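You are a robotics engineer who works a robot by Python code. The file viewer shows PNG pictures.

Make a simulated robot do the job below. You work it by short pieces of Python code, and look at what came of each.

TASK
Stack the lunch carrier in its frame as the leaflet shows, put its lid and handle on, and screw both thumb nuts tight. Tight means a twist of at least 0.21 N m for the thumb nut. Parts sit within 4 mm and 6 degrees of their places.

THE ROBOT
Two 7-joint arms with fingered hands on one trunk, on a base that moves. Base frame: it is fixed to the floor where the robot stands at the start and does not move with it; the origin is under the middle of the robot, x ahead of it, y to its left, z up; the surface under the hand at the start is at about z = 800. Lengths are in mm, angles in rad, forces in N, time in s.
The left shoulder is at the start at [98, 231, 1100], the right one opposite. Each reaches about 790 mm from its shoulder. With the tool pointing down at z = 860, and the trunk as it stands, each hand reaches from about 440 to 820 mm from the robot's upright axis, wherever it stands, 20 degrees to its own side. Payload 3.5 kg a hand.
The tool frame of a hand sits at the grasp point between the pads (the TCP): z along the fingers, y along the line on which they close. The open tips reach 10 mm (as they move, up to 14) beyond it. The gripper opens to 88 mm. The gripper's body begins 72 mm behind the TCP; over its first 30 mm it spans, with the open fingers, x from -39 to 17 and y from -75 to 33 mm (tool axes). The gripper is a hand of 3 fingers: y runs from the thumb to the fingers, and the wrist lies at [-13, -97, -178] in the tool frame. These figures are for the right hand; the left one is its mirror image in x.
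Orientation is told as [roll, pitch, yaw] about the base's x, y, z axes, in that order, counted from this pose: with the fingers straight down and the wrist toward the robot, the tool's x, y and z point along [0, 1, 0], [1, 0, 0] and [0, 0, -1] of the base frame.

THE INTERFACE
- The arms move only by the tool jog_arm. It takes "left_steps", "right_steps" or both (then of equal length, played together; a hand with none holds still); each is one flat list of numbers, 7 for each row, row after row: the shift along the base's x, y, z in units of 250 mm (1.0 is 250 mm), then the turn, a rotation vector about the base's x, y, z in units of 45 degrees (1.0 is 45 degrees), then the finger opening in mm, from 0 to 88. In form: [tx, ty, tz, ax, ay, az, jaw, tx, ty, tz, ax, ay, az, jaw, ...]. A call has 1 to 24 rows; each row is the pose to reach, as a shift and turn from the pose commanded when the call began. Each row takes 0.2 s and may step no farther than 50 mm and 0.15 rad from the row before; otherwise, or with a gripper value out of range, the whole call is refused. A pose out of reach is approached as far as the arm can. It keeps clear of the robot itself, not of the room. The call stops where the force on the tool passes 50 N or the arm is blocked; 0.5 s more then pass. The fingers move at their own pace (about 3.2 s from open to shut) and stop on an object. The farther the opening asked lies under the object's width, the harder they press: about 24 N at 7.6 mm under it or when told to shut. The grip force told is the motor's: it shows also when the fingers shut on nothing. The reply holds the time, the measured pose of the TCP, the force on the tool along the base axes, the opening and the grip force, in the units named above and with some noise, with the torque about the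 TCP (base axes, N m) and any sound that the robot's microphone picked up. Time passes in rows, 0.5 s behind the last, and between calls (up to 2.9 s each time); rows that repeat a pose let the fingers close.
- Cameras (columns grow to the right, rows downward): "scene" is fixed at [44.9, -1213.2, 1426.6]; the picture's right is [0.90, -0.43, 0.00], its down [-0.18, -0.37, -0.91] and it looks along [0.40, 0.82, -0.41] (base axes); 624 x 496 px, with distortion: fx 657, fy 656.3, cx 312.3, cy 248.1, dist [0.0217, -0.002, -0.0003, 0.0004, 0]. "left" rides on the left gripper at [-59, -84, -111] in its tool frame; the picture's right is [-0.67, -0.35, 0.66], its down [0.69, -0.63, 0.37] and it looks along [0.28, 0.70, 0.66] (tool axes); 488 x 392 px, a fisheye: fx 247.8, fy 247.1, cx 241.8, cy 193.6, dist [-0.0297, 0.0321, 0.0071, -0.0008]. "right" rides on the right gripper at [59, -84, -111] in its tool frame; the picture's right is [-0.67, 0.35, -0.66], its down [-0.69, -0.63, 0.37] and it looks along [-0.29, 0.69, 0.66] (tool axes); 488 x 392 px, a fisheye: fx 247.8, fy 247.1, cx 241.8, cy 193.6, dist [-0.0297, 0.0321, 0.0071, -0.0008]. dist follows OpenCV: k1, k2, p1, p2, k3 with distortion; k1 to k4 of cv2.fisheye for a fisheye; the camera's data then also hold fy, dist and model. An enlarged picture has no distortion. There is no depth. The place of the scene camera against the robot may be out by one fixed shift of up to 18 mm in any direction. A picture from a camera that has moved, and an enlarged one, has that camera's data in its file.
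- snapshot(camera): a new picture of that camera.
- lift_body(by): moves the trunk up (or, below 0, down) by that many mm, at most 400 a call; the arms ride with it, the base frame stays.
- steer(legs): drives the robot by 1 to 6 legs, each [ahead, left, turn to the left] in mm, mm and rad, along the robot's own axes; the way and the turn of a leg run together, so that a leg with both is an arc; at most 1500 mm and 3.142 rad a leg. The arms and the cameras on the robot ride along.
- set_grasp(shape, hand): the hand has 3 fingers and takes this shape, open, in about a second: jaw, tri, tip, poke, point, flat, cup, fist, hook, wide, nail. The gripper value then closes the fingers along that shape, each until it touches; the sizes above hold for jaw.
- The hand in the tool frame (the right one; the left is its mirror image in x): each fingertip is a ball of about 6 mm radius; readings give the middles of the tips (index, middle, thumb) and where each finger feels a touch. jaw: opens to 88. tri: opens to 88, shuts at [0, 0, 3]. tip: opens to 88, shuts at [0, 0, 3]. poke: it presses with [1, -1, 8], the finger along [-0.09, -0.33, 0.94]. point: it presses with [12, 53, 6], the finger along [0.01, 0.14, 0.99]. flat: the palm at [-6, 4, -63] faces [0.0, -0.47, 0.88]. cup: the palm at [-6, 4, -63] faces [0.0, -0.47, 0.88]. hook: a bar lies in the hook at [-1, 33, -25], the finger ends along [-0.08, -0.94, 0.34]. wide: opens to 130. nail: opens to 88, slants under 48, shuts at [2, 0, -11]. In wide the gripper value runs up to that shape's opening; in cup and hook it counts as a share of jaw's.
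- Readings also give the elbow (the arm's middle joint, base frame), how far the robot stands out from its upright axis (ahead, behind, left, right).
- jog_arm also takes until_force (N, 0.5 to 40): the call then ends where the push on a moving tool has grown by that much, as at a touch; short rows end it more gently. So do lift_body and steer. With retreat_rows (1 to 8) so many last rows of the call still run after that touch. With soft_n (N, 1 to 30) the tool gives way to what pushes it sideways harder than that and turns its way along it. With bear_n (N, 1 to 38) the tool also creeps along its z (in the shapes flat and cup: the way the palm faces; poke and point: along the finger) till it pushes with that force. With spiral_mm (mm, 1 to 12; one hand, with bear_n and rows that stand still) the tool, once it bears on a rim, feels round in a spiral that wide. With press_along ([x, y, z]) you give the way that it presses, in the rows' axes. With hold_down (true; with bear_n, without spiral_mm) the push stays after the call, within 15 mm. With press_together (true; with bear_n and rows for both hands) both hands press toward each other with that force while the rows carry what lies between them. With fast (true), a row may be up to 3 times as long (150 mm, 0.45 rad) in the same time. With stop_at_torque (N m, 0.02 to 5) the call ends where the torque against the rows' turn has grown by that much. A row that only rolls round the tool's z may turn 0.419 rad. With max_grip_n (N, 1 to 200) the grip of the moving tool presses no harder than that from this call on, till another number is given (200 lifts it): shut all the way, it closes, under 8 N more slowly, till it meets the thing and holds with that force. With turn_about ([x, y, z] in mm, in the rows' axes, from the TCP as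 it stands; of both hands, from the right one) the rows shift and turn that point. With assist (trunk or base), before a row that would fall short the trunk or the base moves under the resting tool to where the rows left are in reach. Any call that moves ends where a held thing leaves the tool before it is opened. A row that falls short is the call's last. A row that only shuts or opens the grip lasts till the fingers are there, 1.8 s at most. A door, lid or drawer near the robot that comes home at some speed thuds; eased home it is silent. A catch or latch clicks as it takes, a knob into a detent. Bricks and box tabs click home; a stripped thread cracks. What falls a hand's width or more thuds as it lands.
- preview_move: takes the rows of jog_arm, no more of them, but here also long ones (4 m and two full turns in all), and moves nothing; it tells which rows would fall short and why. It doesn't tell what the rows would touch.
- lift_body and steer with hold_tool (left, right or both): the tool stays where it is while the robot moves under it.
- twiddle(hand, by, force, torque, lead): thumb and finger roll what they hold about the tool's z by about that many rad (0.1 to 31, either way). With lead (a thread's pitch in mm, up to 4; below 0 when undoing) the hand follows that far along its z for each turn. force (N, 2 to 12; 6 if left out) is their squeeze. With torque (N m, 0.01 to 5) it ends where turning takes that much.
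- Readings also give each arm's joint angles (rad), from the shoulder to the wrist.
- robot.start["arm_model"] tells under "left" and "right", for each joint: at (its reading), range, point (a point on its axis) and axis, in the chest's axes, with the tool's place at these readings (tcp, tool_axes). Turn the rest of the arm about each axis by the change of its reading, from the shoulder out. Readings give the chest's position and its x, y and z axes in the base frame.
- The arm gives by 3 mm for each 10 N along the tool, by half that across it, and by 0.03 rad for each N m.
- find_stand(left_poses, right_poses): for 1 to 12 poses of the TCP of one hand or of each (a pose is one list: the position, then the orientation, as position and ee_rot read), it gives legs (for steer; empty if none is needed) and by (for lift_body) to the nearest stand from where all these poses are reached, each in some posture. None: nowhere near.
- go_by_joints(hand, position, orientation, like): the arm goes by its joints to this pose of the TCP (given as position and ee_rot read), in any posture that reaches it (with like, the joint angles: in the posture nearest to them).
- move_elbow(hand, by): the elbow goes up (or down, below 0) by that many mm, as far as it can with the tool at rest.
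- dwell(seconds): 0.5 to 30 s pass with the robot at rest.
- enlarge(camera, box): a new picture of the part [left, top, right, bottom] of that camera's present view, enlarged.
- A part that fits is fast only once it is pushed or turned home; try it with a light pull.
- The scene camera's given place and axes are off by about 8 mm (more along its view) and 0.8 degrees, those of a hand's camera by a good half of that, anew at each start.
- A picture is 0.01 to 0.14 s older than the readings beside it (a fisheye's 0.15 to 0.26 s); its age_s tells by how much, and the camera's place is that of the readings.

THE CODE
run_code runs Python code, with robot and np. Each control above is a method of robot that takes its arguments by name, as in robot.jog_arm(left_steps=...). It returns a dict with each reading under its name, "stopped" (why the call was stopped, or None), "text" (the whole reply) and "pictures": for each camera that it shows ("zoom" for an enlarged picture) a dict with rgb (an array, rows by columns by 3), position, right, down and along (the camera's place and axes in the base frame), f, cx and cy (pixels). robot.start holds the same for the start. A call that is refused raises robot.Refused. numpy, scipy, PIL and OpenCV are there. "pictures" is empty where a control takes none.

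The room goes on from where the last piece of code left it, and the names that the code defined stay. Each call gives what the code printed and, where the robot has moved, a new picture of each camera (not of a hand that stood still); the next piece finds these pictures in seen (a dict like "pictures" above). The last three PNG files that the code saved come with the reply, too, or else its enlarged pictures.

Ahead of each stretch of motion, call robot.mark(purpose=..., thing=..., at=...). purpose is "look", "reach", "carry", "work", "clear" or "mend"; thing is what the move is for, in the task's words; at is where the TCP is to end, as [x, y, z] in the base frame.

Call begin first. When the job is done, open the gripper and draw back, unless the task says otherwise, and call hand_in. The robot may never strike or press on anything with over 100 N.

Request:
begin()

```text
The code runs in /workdir/runs/start0.
time_s: 0.0
left_position: [465.3, 40.5, 1102.9]
left_ee_rot: [0.002, 0.003, 0.0]
left_ft_force: [0.0, 0.8, 0.7]
left_ft_torque: [-0.03, 0.03, 0.01]
left_finger_gap: 87.8
left_grasp_force: 0.1
left_shape: jaw
left_fingertips: [[-4.7, 48.7, 1.7], [9.1, 50.3, 3.0], [0.2, -49.7, 0.3]]
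left_joint angles: [2.225, 0.96, -1.274, 1.99, 2.143, -1.948, 2.162]
left_elbow: [334.9, 337.2, 1256.3]
right_position: [422.3, -369.2, 1056.0]
right_ee_rot: [0.0, 0.001, -0.001]
right_ft_force: [0.9, 0.7, 0.0]
right_ft_torque: [0.05, 0.02, 0.01]
right_finger_gap: 87.9
right_grasp_force: 0.1
right_shape: jaw
right_fingertips: [[5.5, 48.5, 2.7], [-9.0, 50.9, 2.9], [0.3, -49.7, 1.3]]
right_joint angles: [0.028, 1.679, 0.749, 2.168, 2.108, -1.749, 1.218]
right_elbow: [108.7, -535.7, 1118.8]
trunk travel left (down, up): [-163.0, 292.0]
robot x, y, heading: [2.1, -1.7, -0.004]
stands out: [530.0, 232.0, 393.0, 607.0]
chest position: [40.4, -0.7, 1081.6]
chest axes: [[0.9742, 0.0003, -0.2256], [0.0, 1.0, 0.0012], [0.2256, -0.0012, 0.9742]]
at 0 s; pictures: scene, right, left
```

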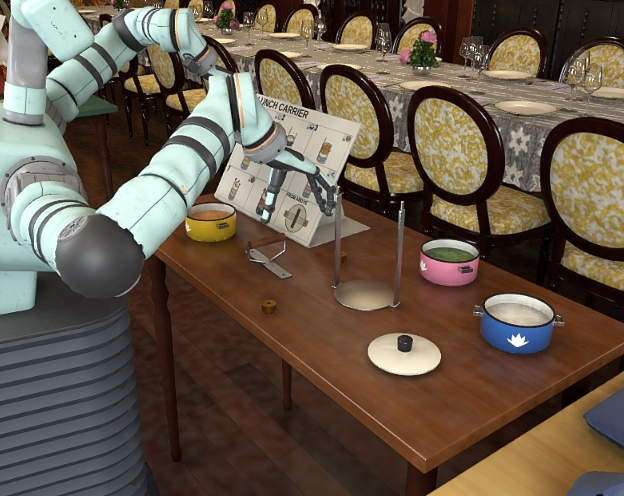

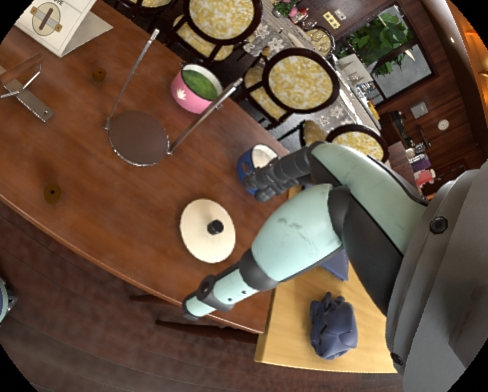

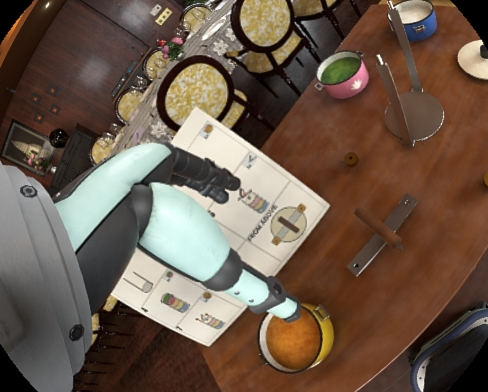

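```python
from PIL import Image
print(robot.start.keys())
print(robot.start['arm_model'])
for k,p in robot.start['pictures'].items():
    print(k,{a:b for a,b in p.items() if a!='rgb'})
def zoom(cam,box,name=None):
    r=robot.enlarge(camera=cam,box=box)
    p=r['pictures']['zoom']
    if name: Image.fromarray(np.uint8(p['rgb'])).save(name)
    return p
z1=zoom('scene',[210,85,380,255],'a.png')
z2=zoom('left',[170,100,340,270],'b.png')
z3=zoom('left',[100,220,260,360],'c.png')
print({a:b for a,b in z2.items() if a!='rgb'}, z2['rgb'].shape)
```

```text
dict_keys(['stopped', 'text', 'time_s', 'left_position', 'left_ee_rot', 'left_ft_force', 'left_ft_torque', 'left_finger_gap', 'left_grasp_force', 'left_shape', 'left_fingertips', 'left_joint angles', 'left_elbow', 'right_position', 'right_ee_rot', 'right_ft_force', 'right_ft_torque', 'right_finger_gap', 'right_grasp_force', 'right_shape', 'right_fingertips', 'right_joint angles', 'right_elbow', 'trunk travel left (down, up)', 'robot x, y, heading', 'stands out', 'chest position', 'chest axes', 'pictures', 'arm_model'])
{'left': {'at': [2.22599, 0.95993, -1.27479, 1.98933, 2.14257, -1.94744, 2.16229], 'range': [[-1.15192, 2.96706], [-0.40143, 2.56563], [-2.56563, 2.56563], [0.03491, 2.51327], [-2.86234, 2.86234], [-2.86234, 2.86234], [-3.00197, 3.00197]], 'point': [[36.5, 174.3, 0.4], [52.2, 232.2, 31.0], [108.6, 272.4, 89.1], [248.5, 340.1, 234.4], [269.0, 249.9, 259.9], [270.5, 55.8, 269.8], [312.7, 55.7, 234.5]], 'axis': [[0.0007, -0.9557, -0.2944], [-0.6118, -0.2333, 0.7558], [-0.6245, -0.444, -0.6425], [0.7268, -0.0293, -0.6862], [-0.0075, 0.9987, -0.0505], [-0.8444, 0.4828, -0.2322], [-0.7679, 0.001, 0.6406]], 'slides': [False, False, False, False, False, False, False], 'tcp': [405.3, 42.9, 118.7], 'tool_axes': [[0.0003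, 1.0, -0.0013], [0.9737, 0.0, 0.2278], [0.2278, -0.0013, -0.9737]]}, 'right': {'at': [0.02793, 1.67866, 0.74892, 2.167, 2.10818, -1.74812, 1.21807], 'range': [[-1.15192, 2.96706], [-0.40143, 2.56563], [-2.56563, 2.56563], [0.03491, 2.51327], [-2.86234, 2.86234], [-2.86234, 2.86234], [-3.00197, 3.00197]], 'point': [[36.4, -171.7, 0.8], [36.9, -239.1, 0.9], [37.3, -328.9, 10.8], [58.9, -536.2, 53.9], [124.1, -501.5, 115.1], [238.0, -380.2, 215.5], [280.3, -380.2, 180.2]], 'axis': [[-0.0012, -0.955, 0.2966], [-0.9995, -0.008, -0.0297], [0.0047, -0.994, 0.1089], [-0.7028, 0.0742, 0.7075], [0.586, 0.6242, 0.5167], [0.9046, -0.2992, 0.3035], [0.7676, -0.0012, -0.641]], 'slides': [False, False, False, False, False, False, False], 'tcp': [372.8, -367.7, 64.3], 'tool_axes': [[0.0006, 1.0, -0.0012], [0.9738, -0.0003, 0.2272], [0.2272, -0.0013, -0.9738]]}}
scene {'position': array([   44.9, -1213.2,  1426.6]), 'right': array([ 0.9012, -0.4335,  0.    ]), 'down': array([-0.1765, -0.367 , -0.9133]), 'along': array([ 0.3959,  0.8231, -0.4072]), 'f': 657.0, 'cx': 312.3, 'cy': 248.1, 'fy': 656.3, 'dist': array([ 0.0217, -0.002 , -0.0003,  0.0004,  0.    ]), 'model': 'radial', 'age_s': 0.099}
right {'position': array([ 337.3, -313.2, 1167.5]), 'right': array([ 0.35  , -0.6711,  0.6536]), 'down': array([-0.6297, -0.6851, -0.3661]), 'along': array([ 0.6935, -0.2834, -0.6624]), 'f': 247.8, 'cx': 241.8, 'cy': 193.6, 'fy': 247.1, 'dist': array([-0.0297,  0.0321,  0.0071, -0.0008]), 'model': 'fisheye', 'age_s': 0.181}
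left {'position': array([ 381.8,  -18.6, 1216.2]), 'right': array([-0.349 , -0.669 , -0.6562]), 'down': array([-0.6297,  0.686 , -0.3644]), 'along': array([ 0.694 ,  0.2861, -0.6607]), 'f': 247.8, 'cx': 241.8, 'cy': 193.6, 'fy': 247.1, 'dist': array([-0.0297,  0.0321,  0.0071, -0.0008]), 'model': 'fisheye', 'age_s': 0.193}
{'position': array([ 381.8,  -18.6, 1216.2]), 'right': array([-0.349 , -0.669 , -0.6562]), 'down': array([-0.6297,  0.686 , -0.3644]), 'along': array([ 0.694 ,  0.2861, -0.6607]), 'f': 637.8, 'cx': 202.8, 'cy': 270.7, 'age_s': 0.193} (488, 488, 3)
at 0 s; pictures: a.png, b.png, c.png
```

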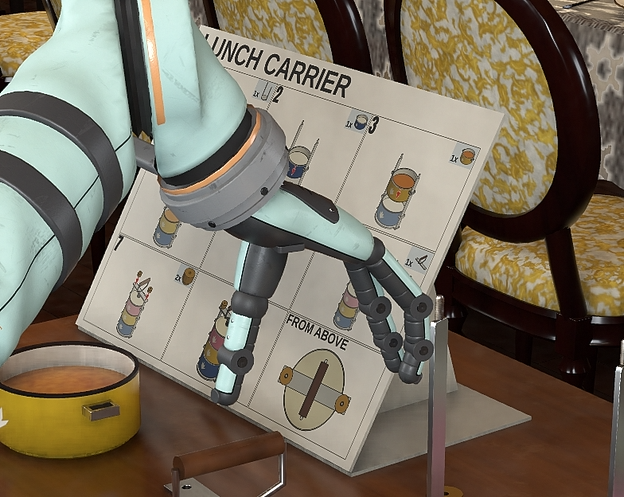

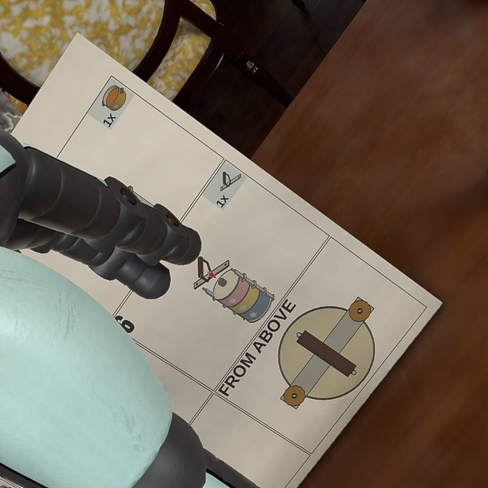

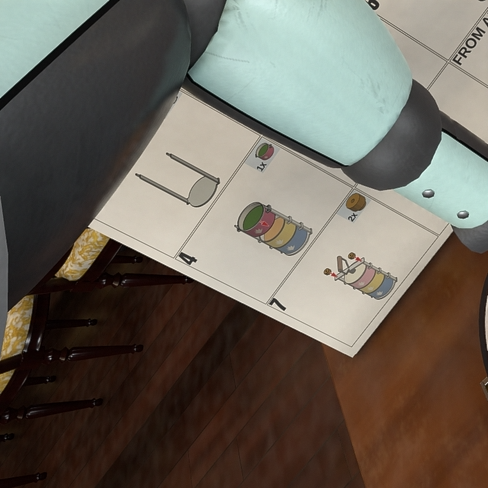

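```python
def big(p,name,s=2,rot=0):
    im=Image.fromarray(np.uint8(p['rgb']))
    im=im.resize((int(im.width*s),int(im.height*s)),Image.LANCZOS)
    if rot: im=im.rotate(rot,Image.BICUBIC)
    im.save(name)
big(zoom('left',[225,170,285,230]),'a.png',1.6,-55)
big(zoom('left',[150,275,230,355]),'b.png',2,-65)
big(zoom('scene',[260,105,350,195]),'c.png',1.6)
```

```text
at 0 s; pictures: a.png, b.png, c.png
```

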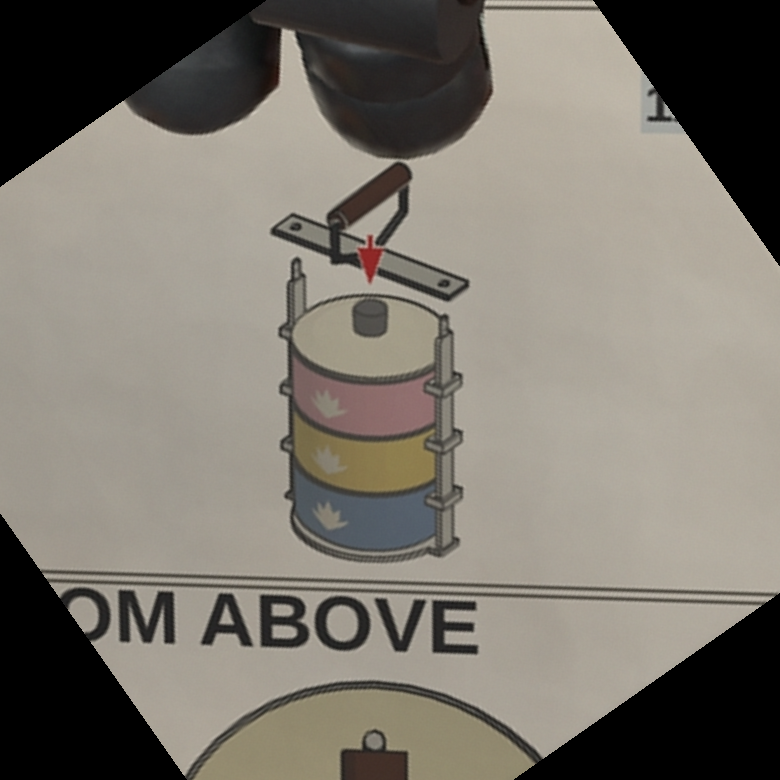

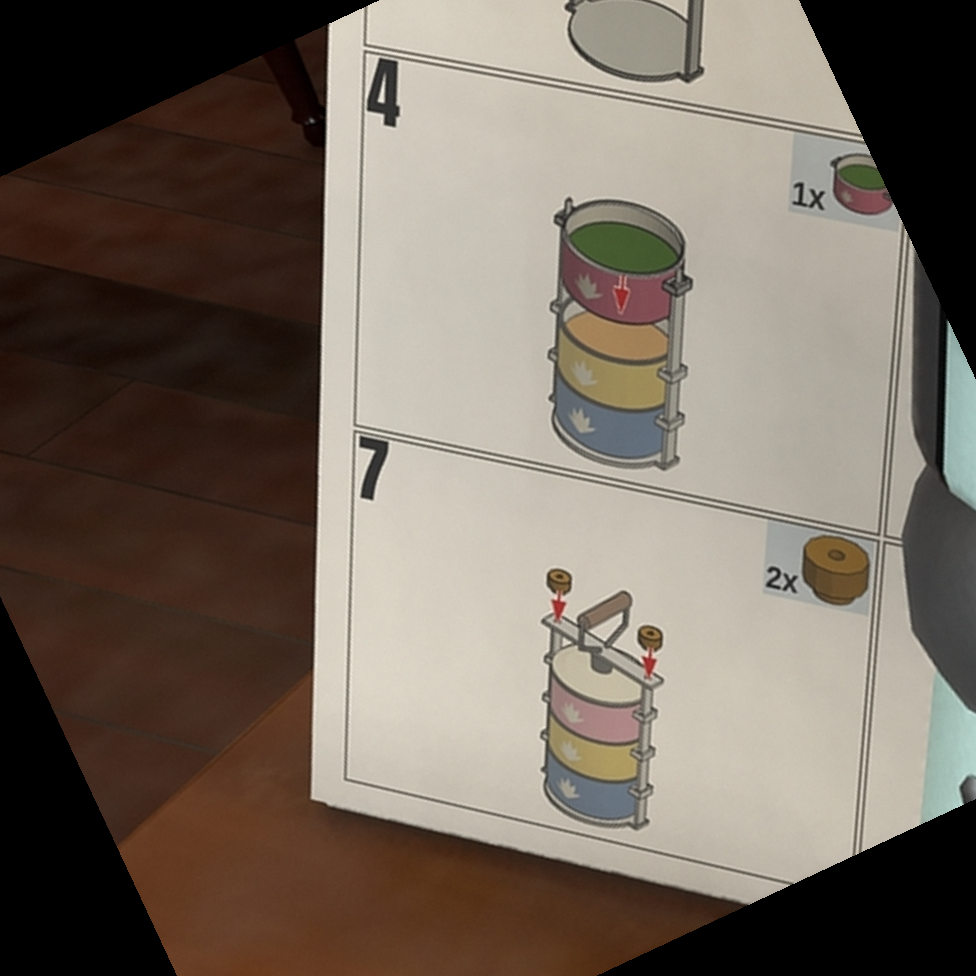

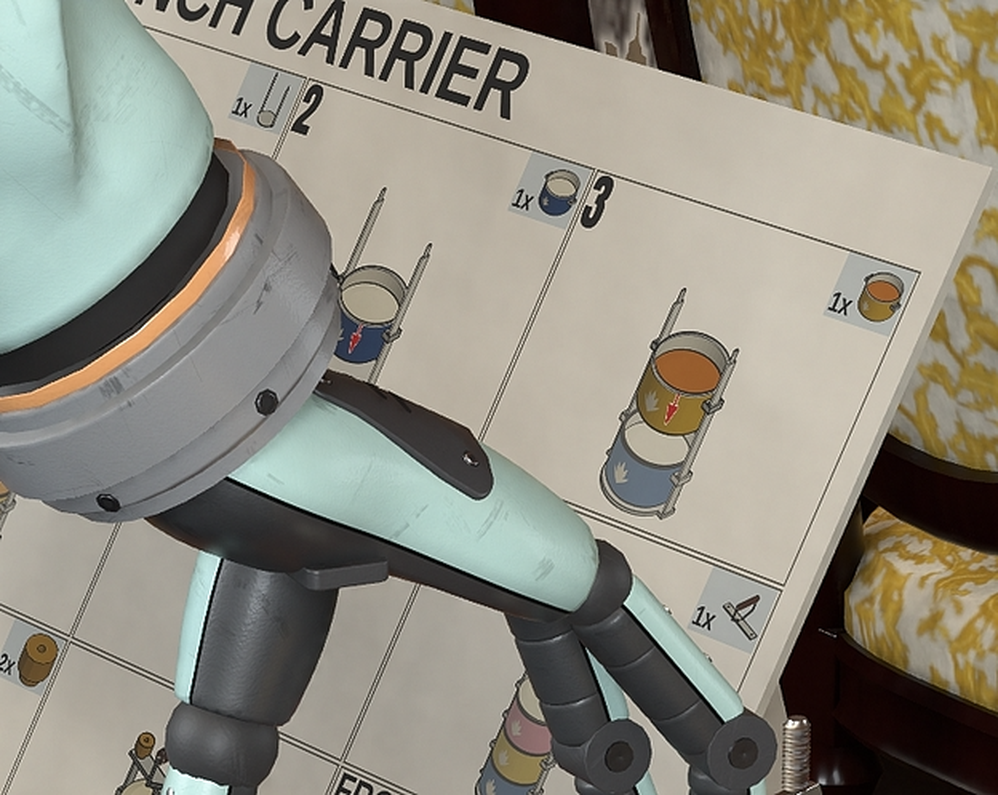

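```python
Z={}
Z['s_frame']=zoom('scene',[300,185,440,320]);big(Z['s_frame'],'a.png',2)
Z['s_pink']=zoom('scene',[400,220,504,302]);big(Z['s_pink'],'b.png',2)
Z['s_blue']=zoom('scene',[465,280,569,362]);big(Z['s_blue'],'c.png',2)
for k in Z: print(k,Z[k]['rgb'].shape,Z[k]['f'],Z[k]['cx'],Z[k]['cy'])
```

```text
s_frame (497, 624, 3) 2415.1 100.0 232.0
s_pink (497, 624, 3) 3953.3 -527.2 170.5
s_blue (497, 624, 3) 3968.6 -920.7 -191.8
at 0 s; pictures: a.png, b.png, c.png
```

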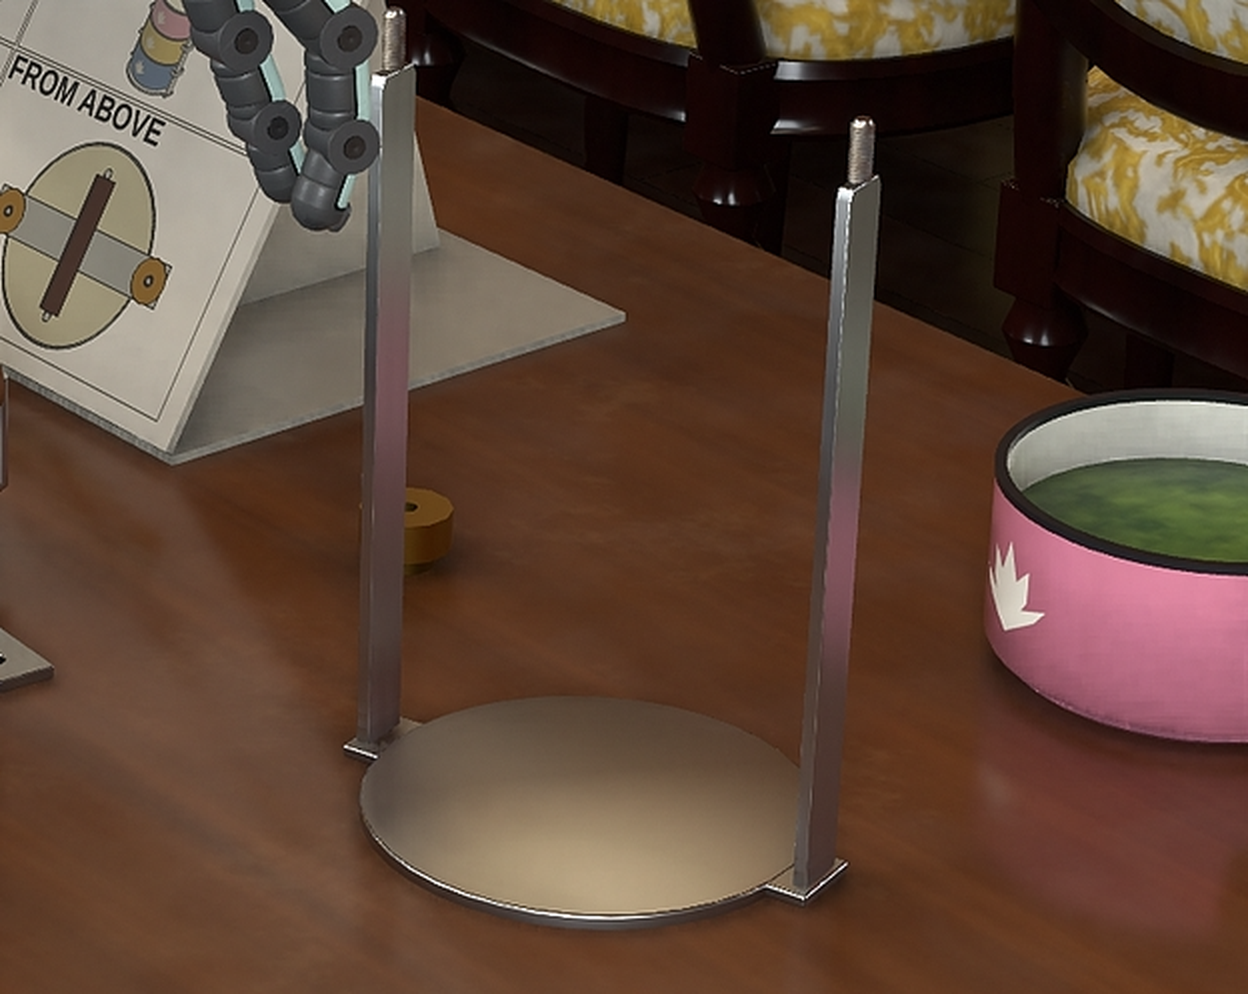

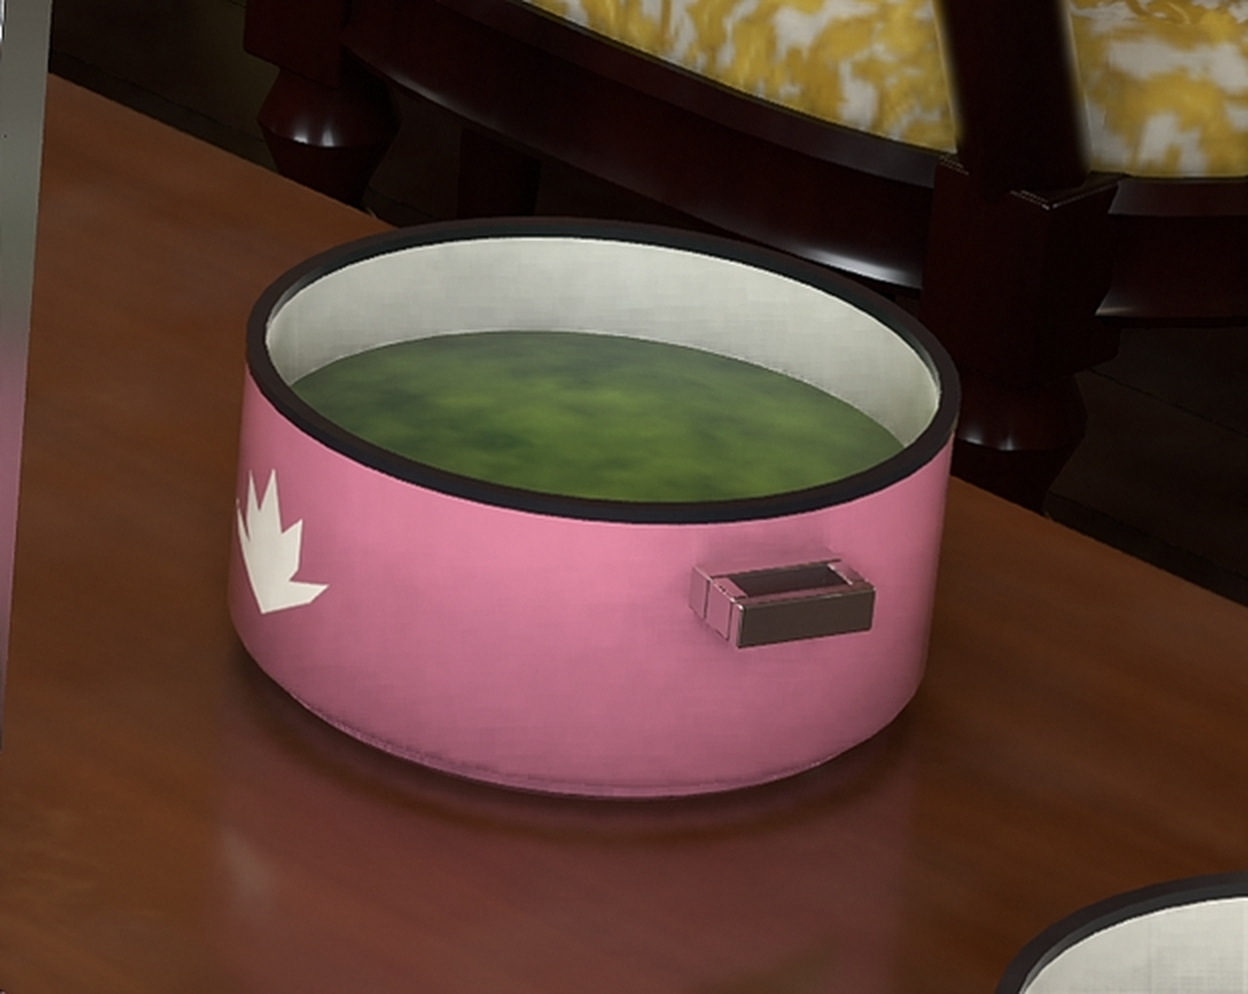

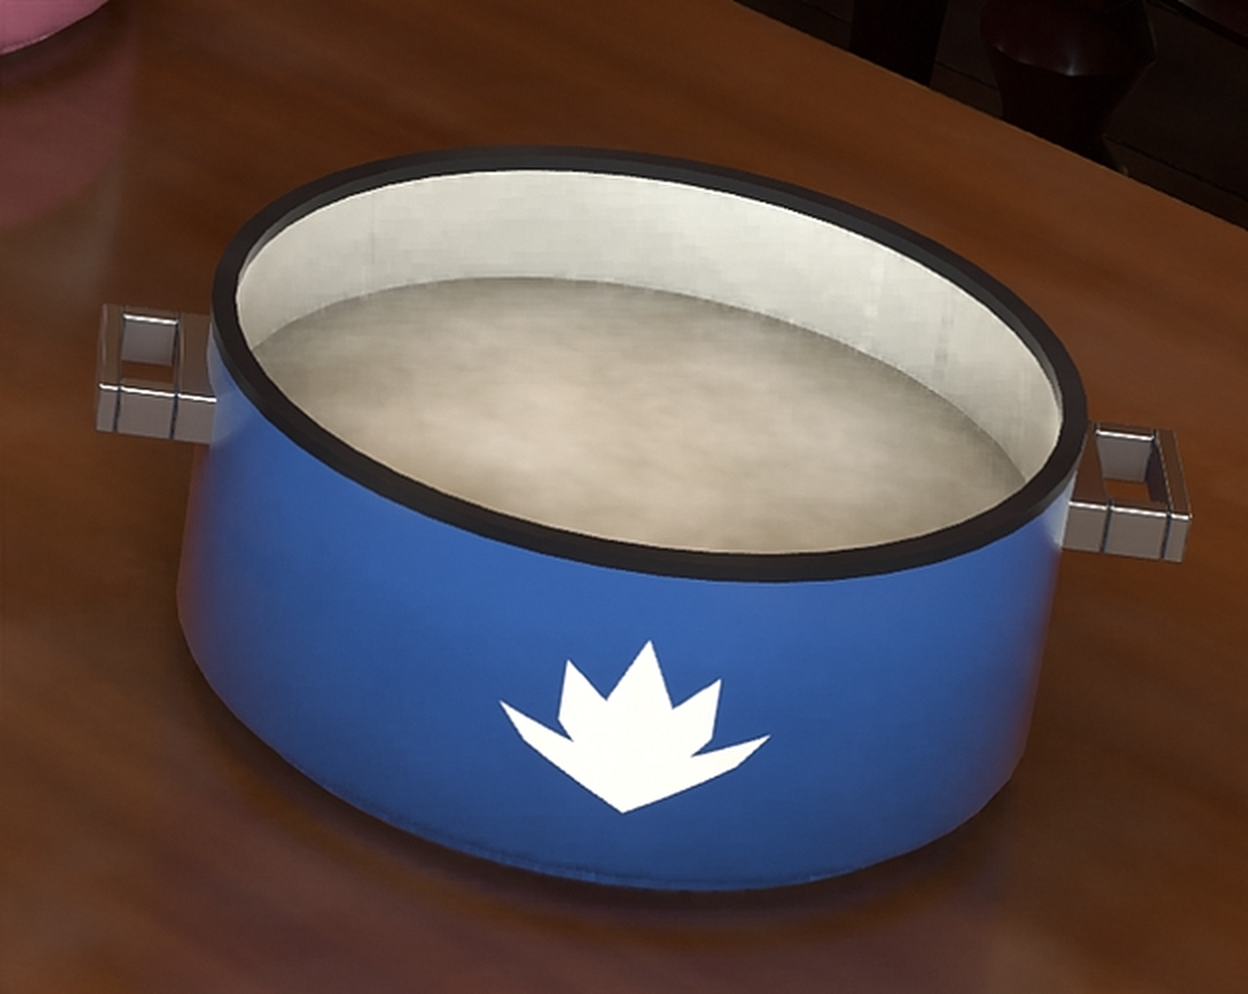

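```python
Z['s_yel']=zoom('scene',[160,180,264,262]);big(Z['s_yel'],'a.png',2)
Z['s_han']=zoom('scene',[220,232,324,320]);big(Z['s_han'],'b.png',2)
Z['s_lid']=zoom('scene',[352,310,456,392]);big(Z['s_lid'],'c.png',2)
```

```text
at 0 s; pictures: a.png, b.png, c.png
```

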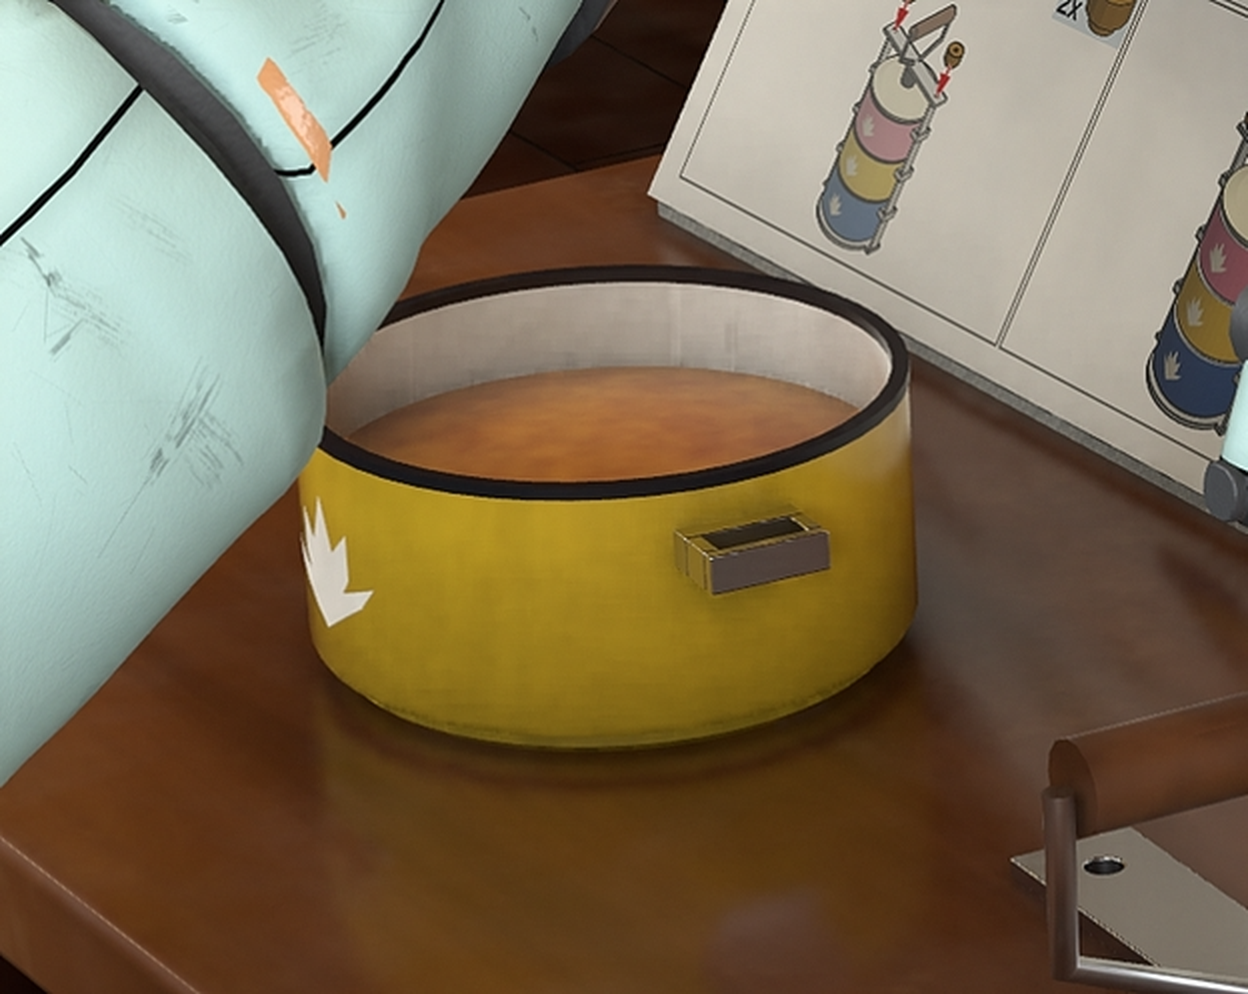

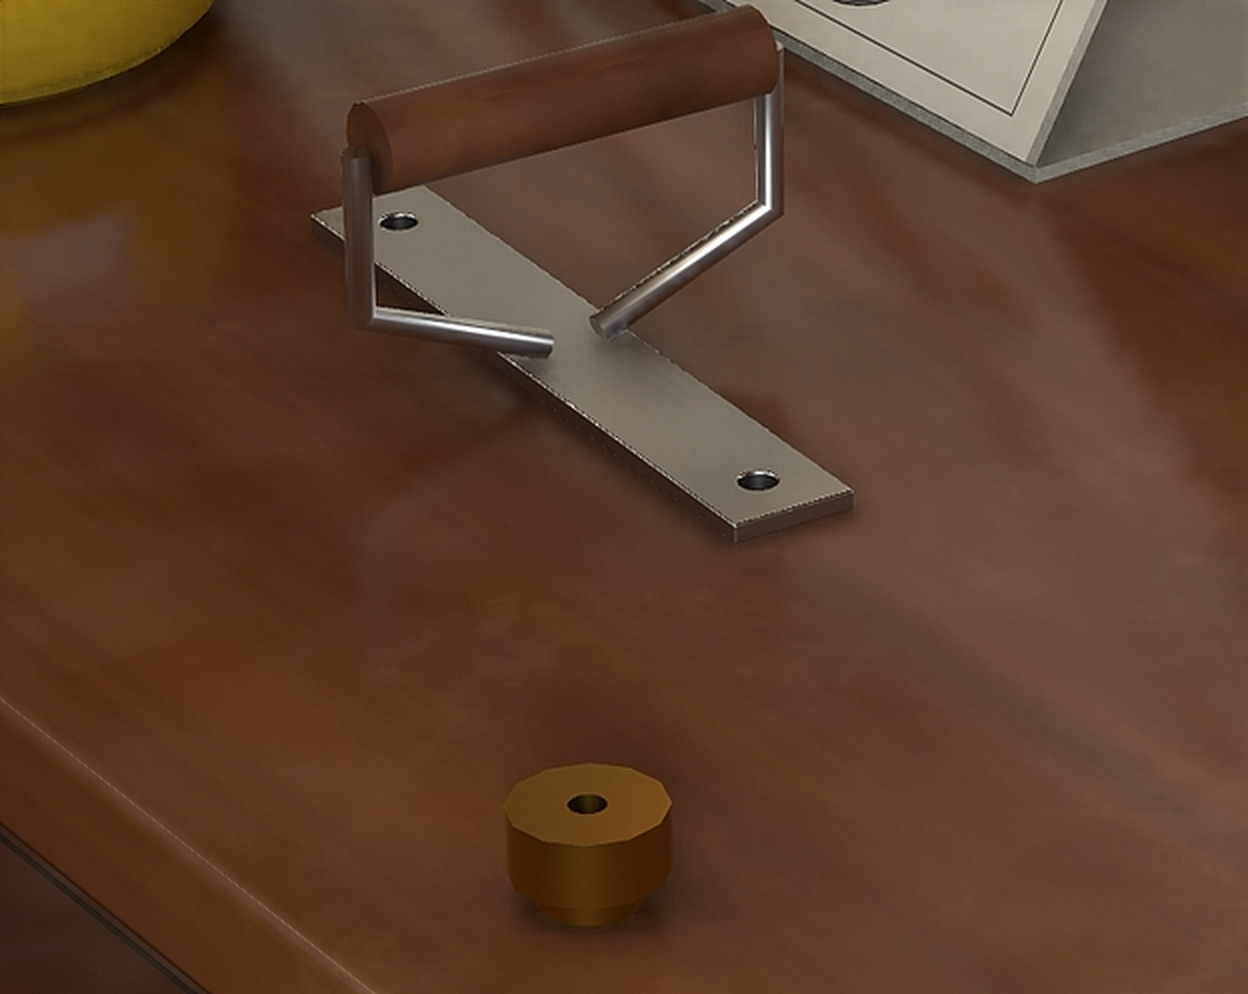

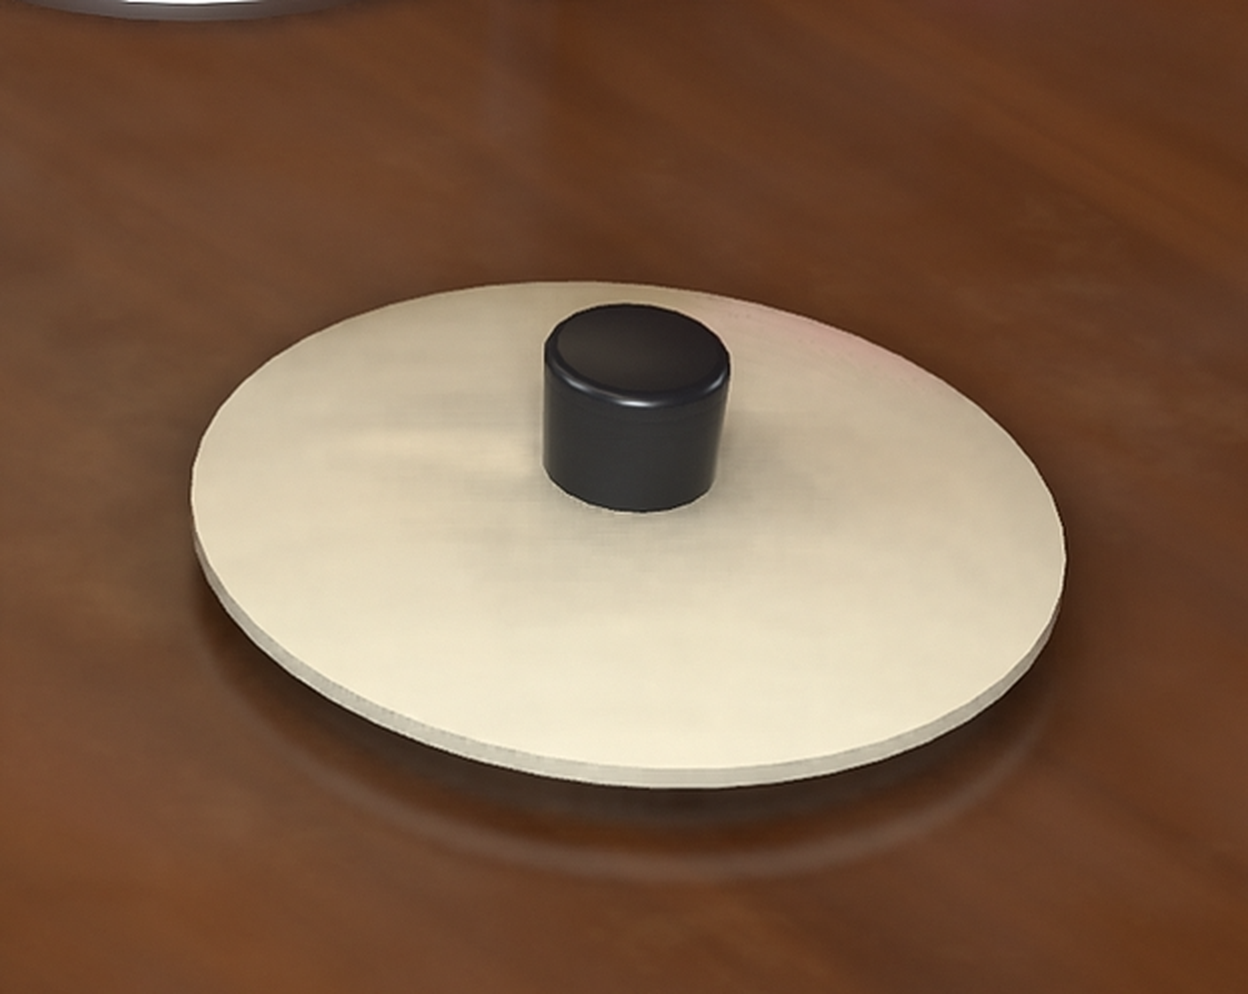

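```python
Z['r_frame']=zoom('right',[90,15,260,185]);big(Z['r_frame'],'a.png',2)
Z['r_lid']=zoom('right',[160,130,300,270]);big(Z['r_lid'],'b.png',2)
Z['r_han']=zoom('right',[0,45,165,210]);big(Z['r_han'],'c.png',2)
```

```text
at 0 s; pictures: a.png, b.png, c.png
```

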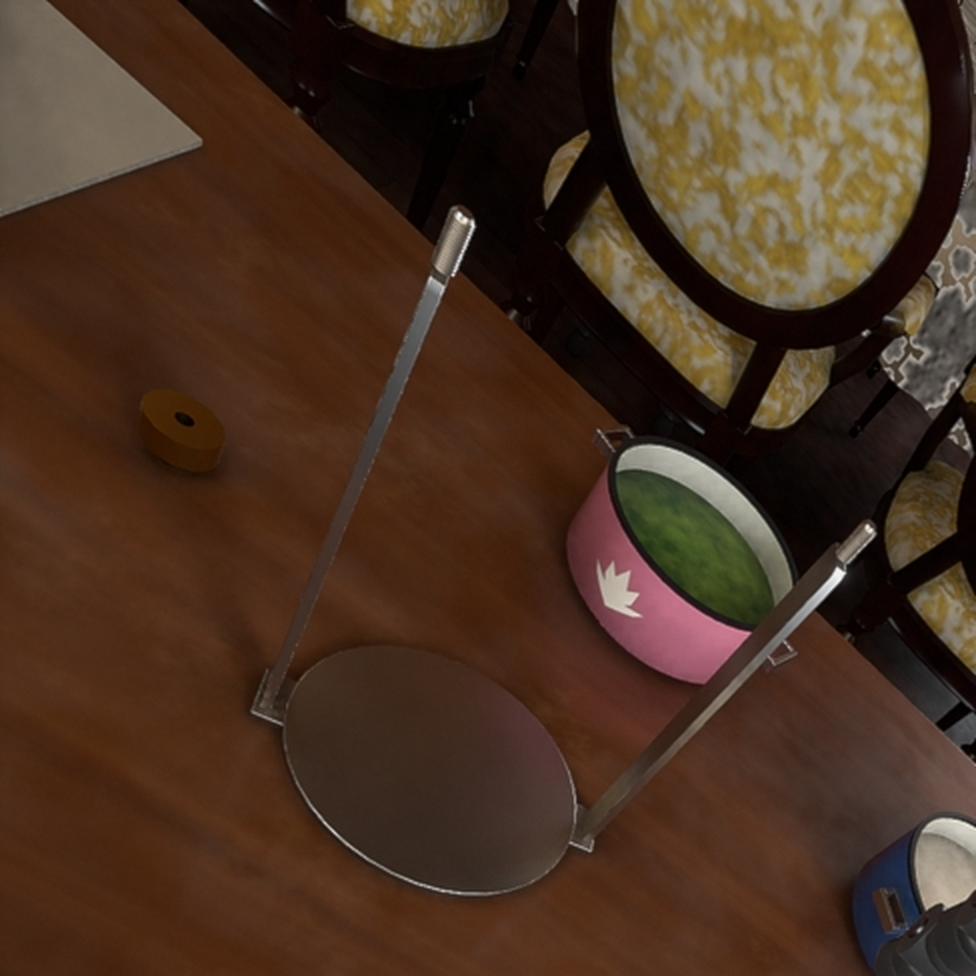

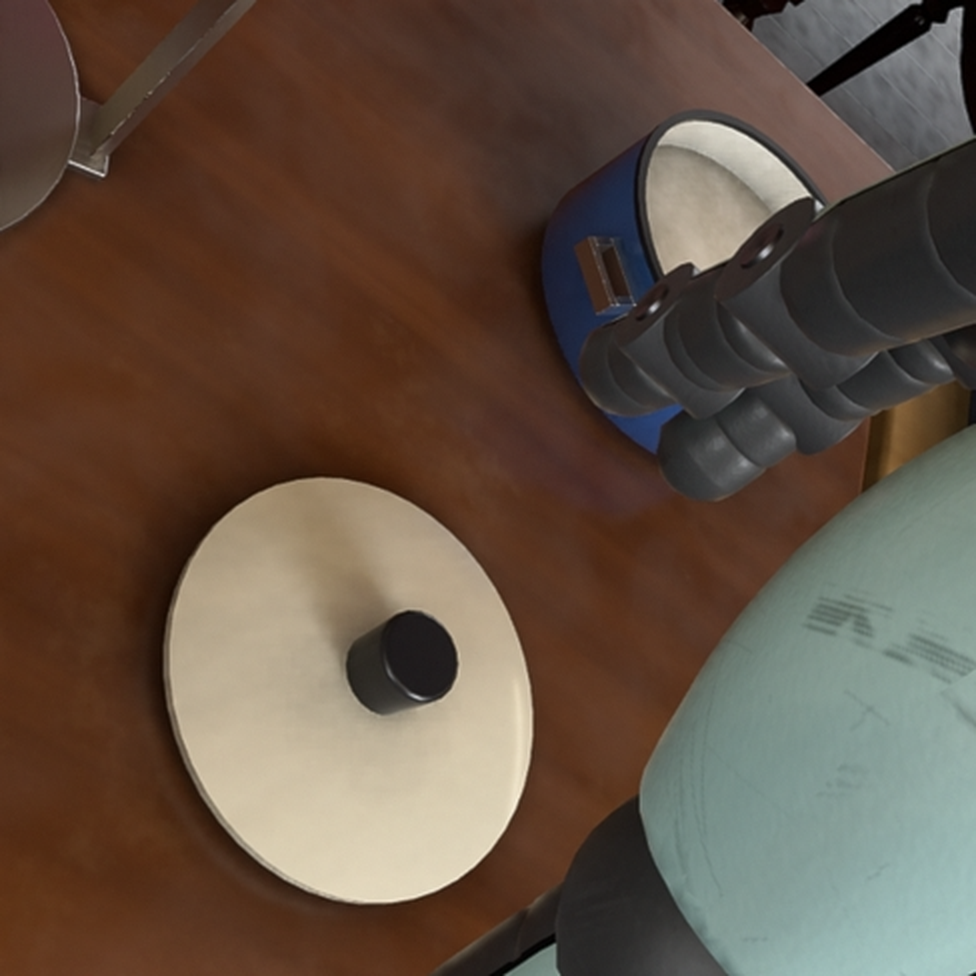

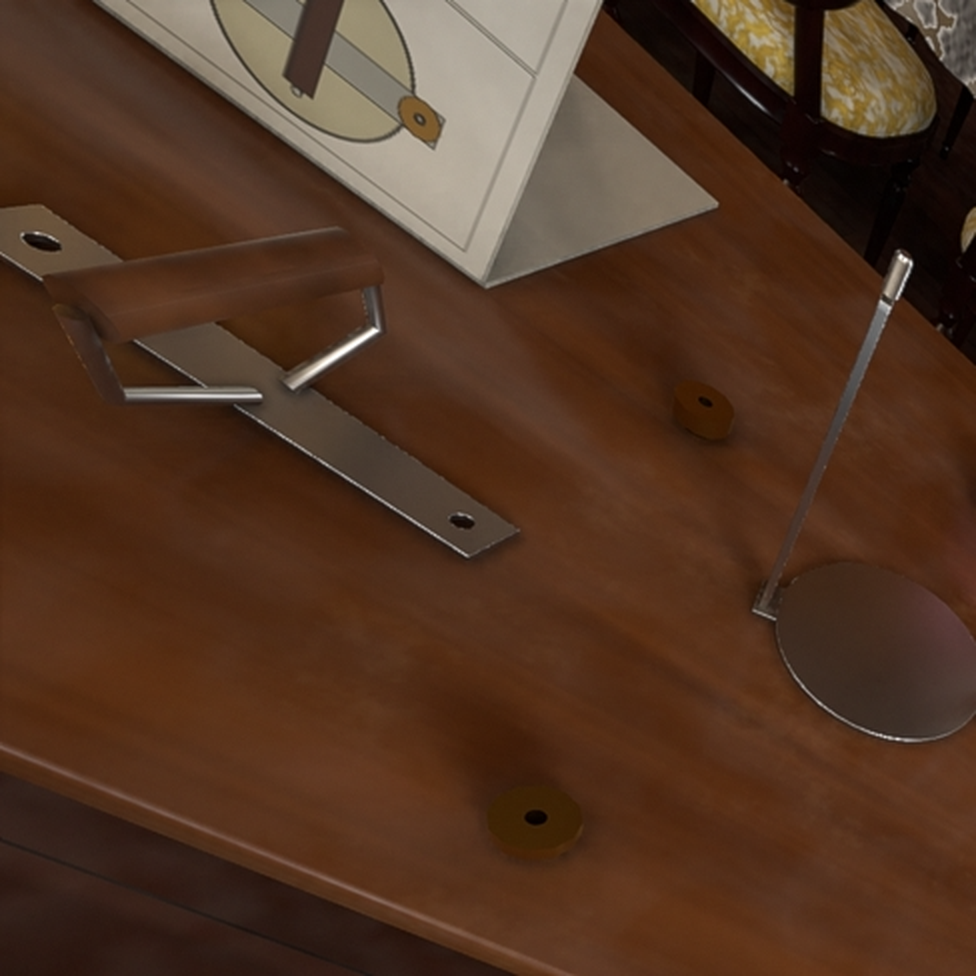

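```python
Z['l_frame']=zoom('left',[305,0,475,170]);big(Z['l_frame'],'a.png',2)
Z['l_han']=zoom('left',[335,185,435,285]);big(Z['l_han'],'b.png',2)
Z['l_yel']=zoom('left',[247,290,343,386]);big(Z['l_yel'],'c.png',2)
```

```text
at 0 s; pictures: a.png, b.png, c.png
```

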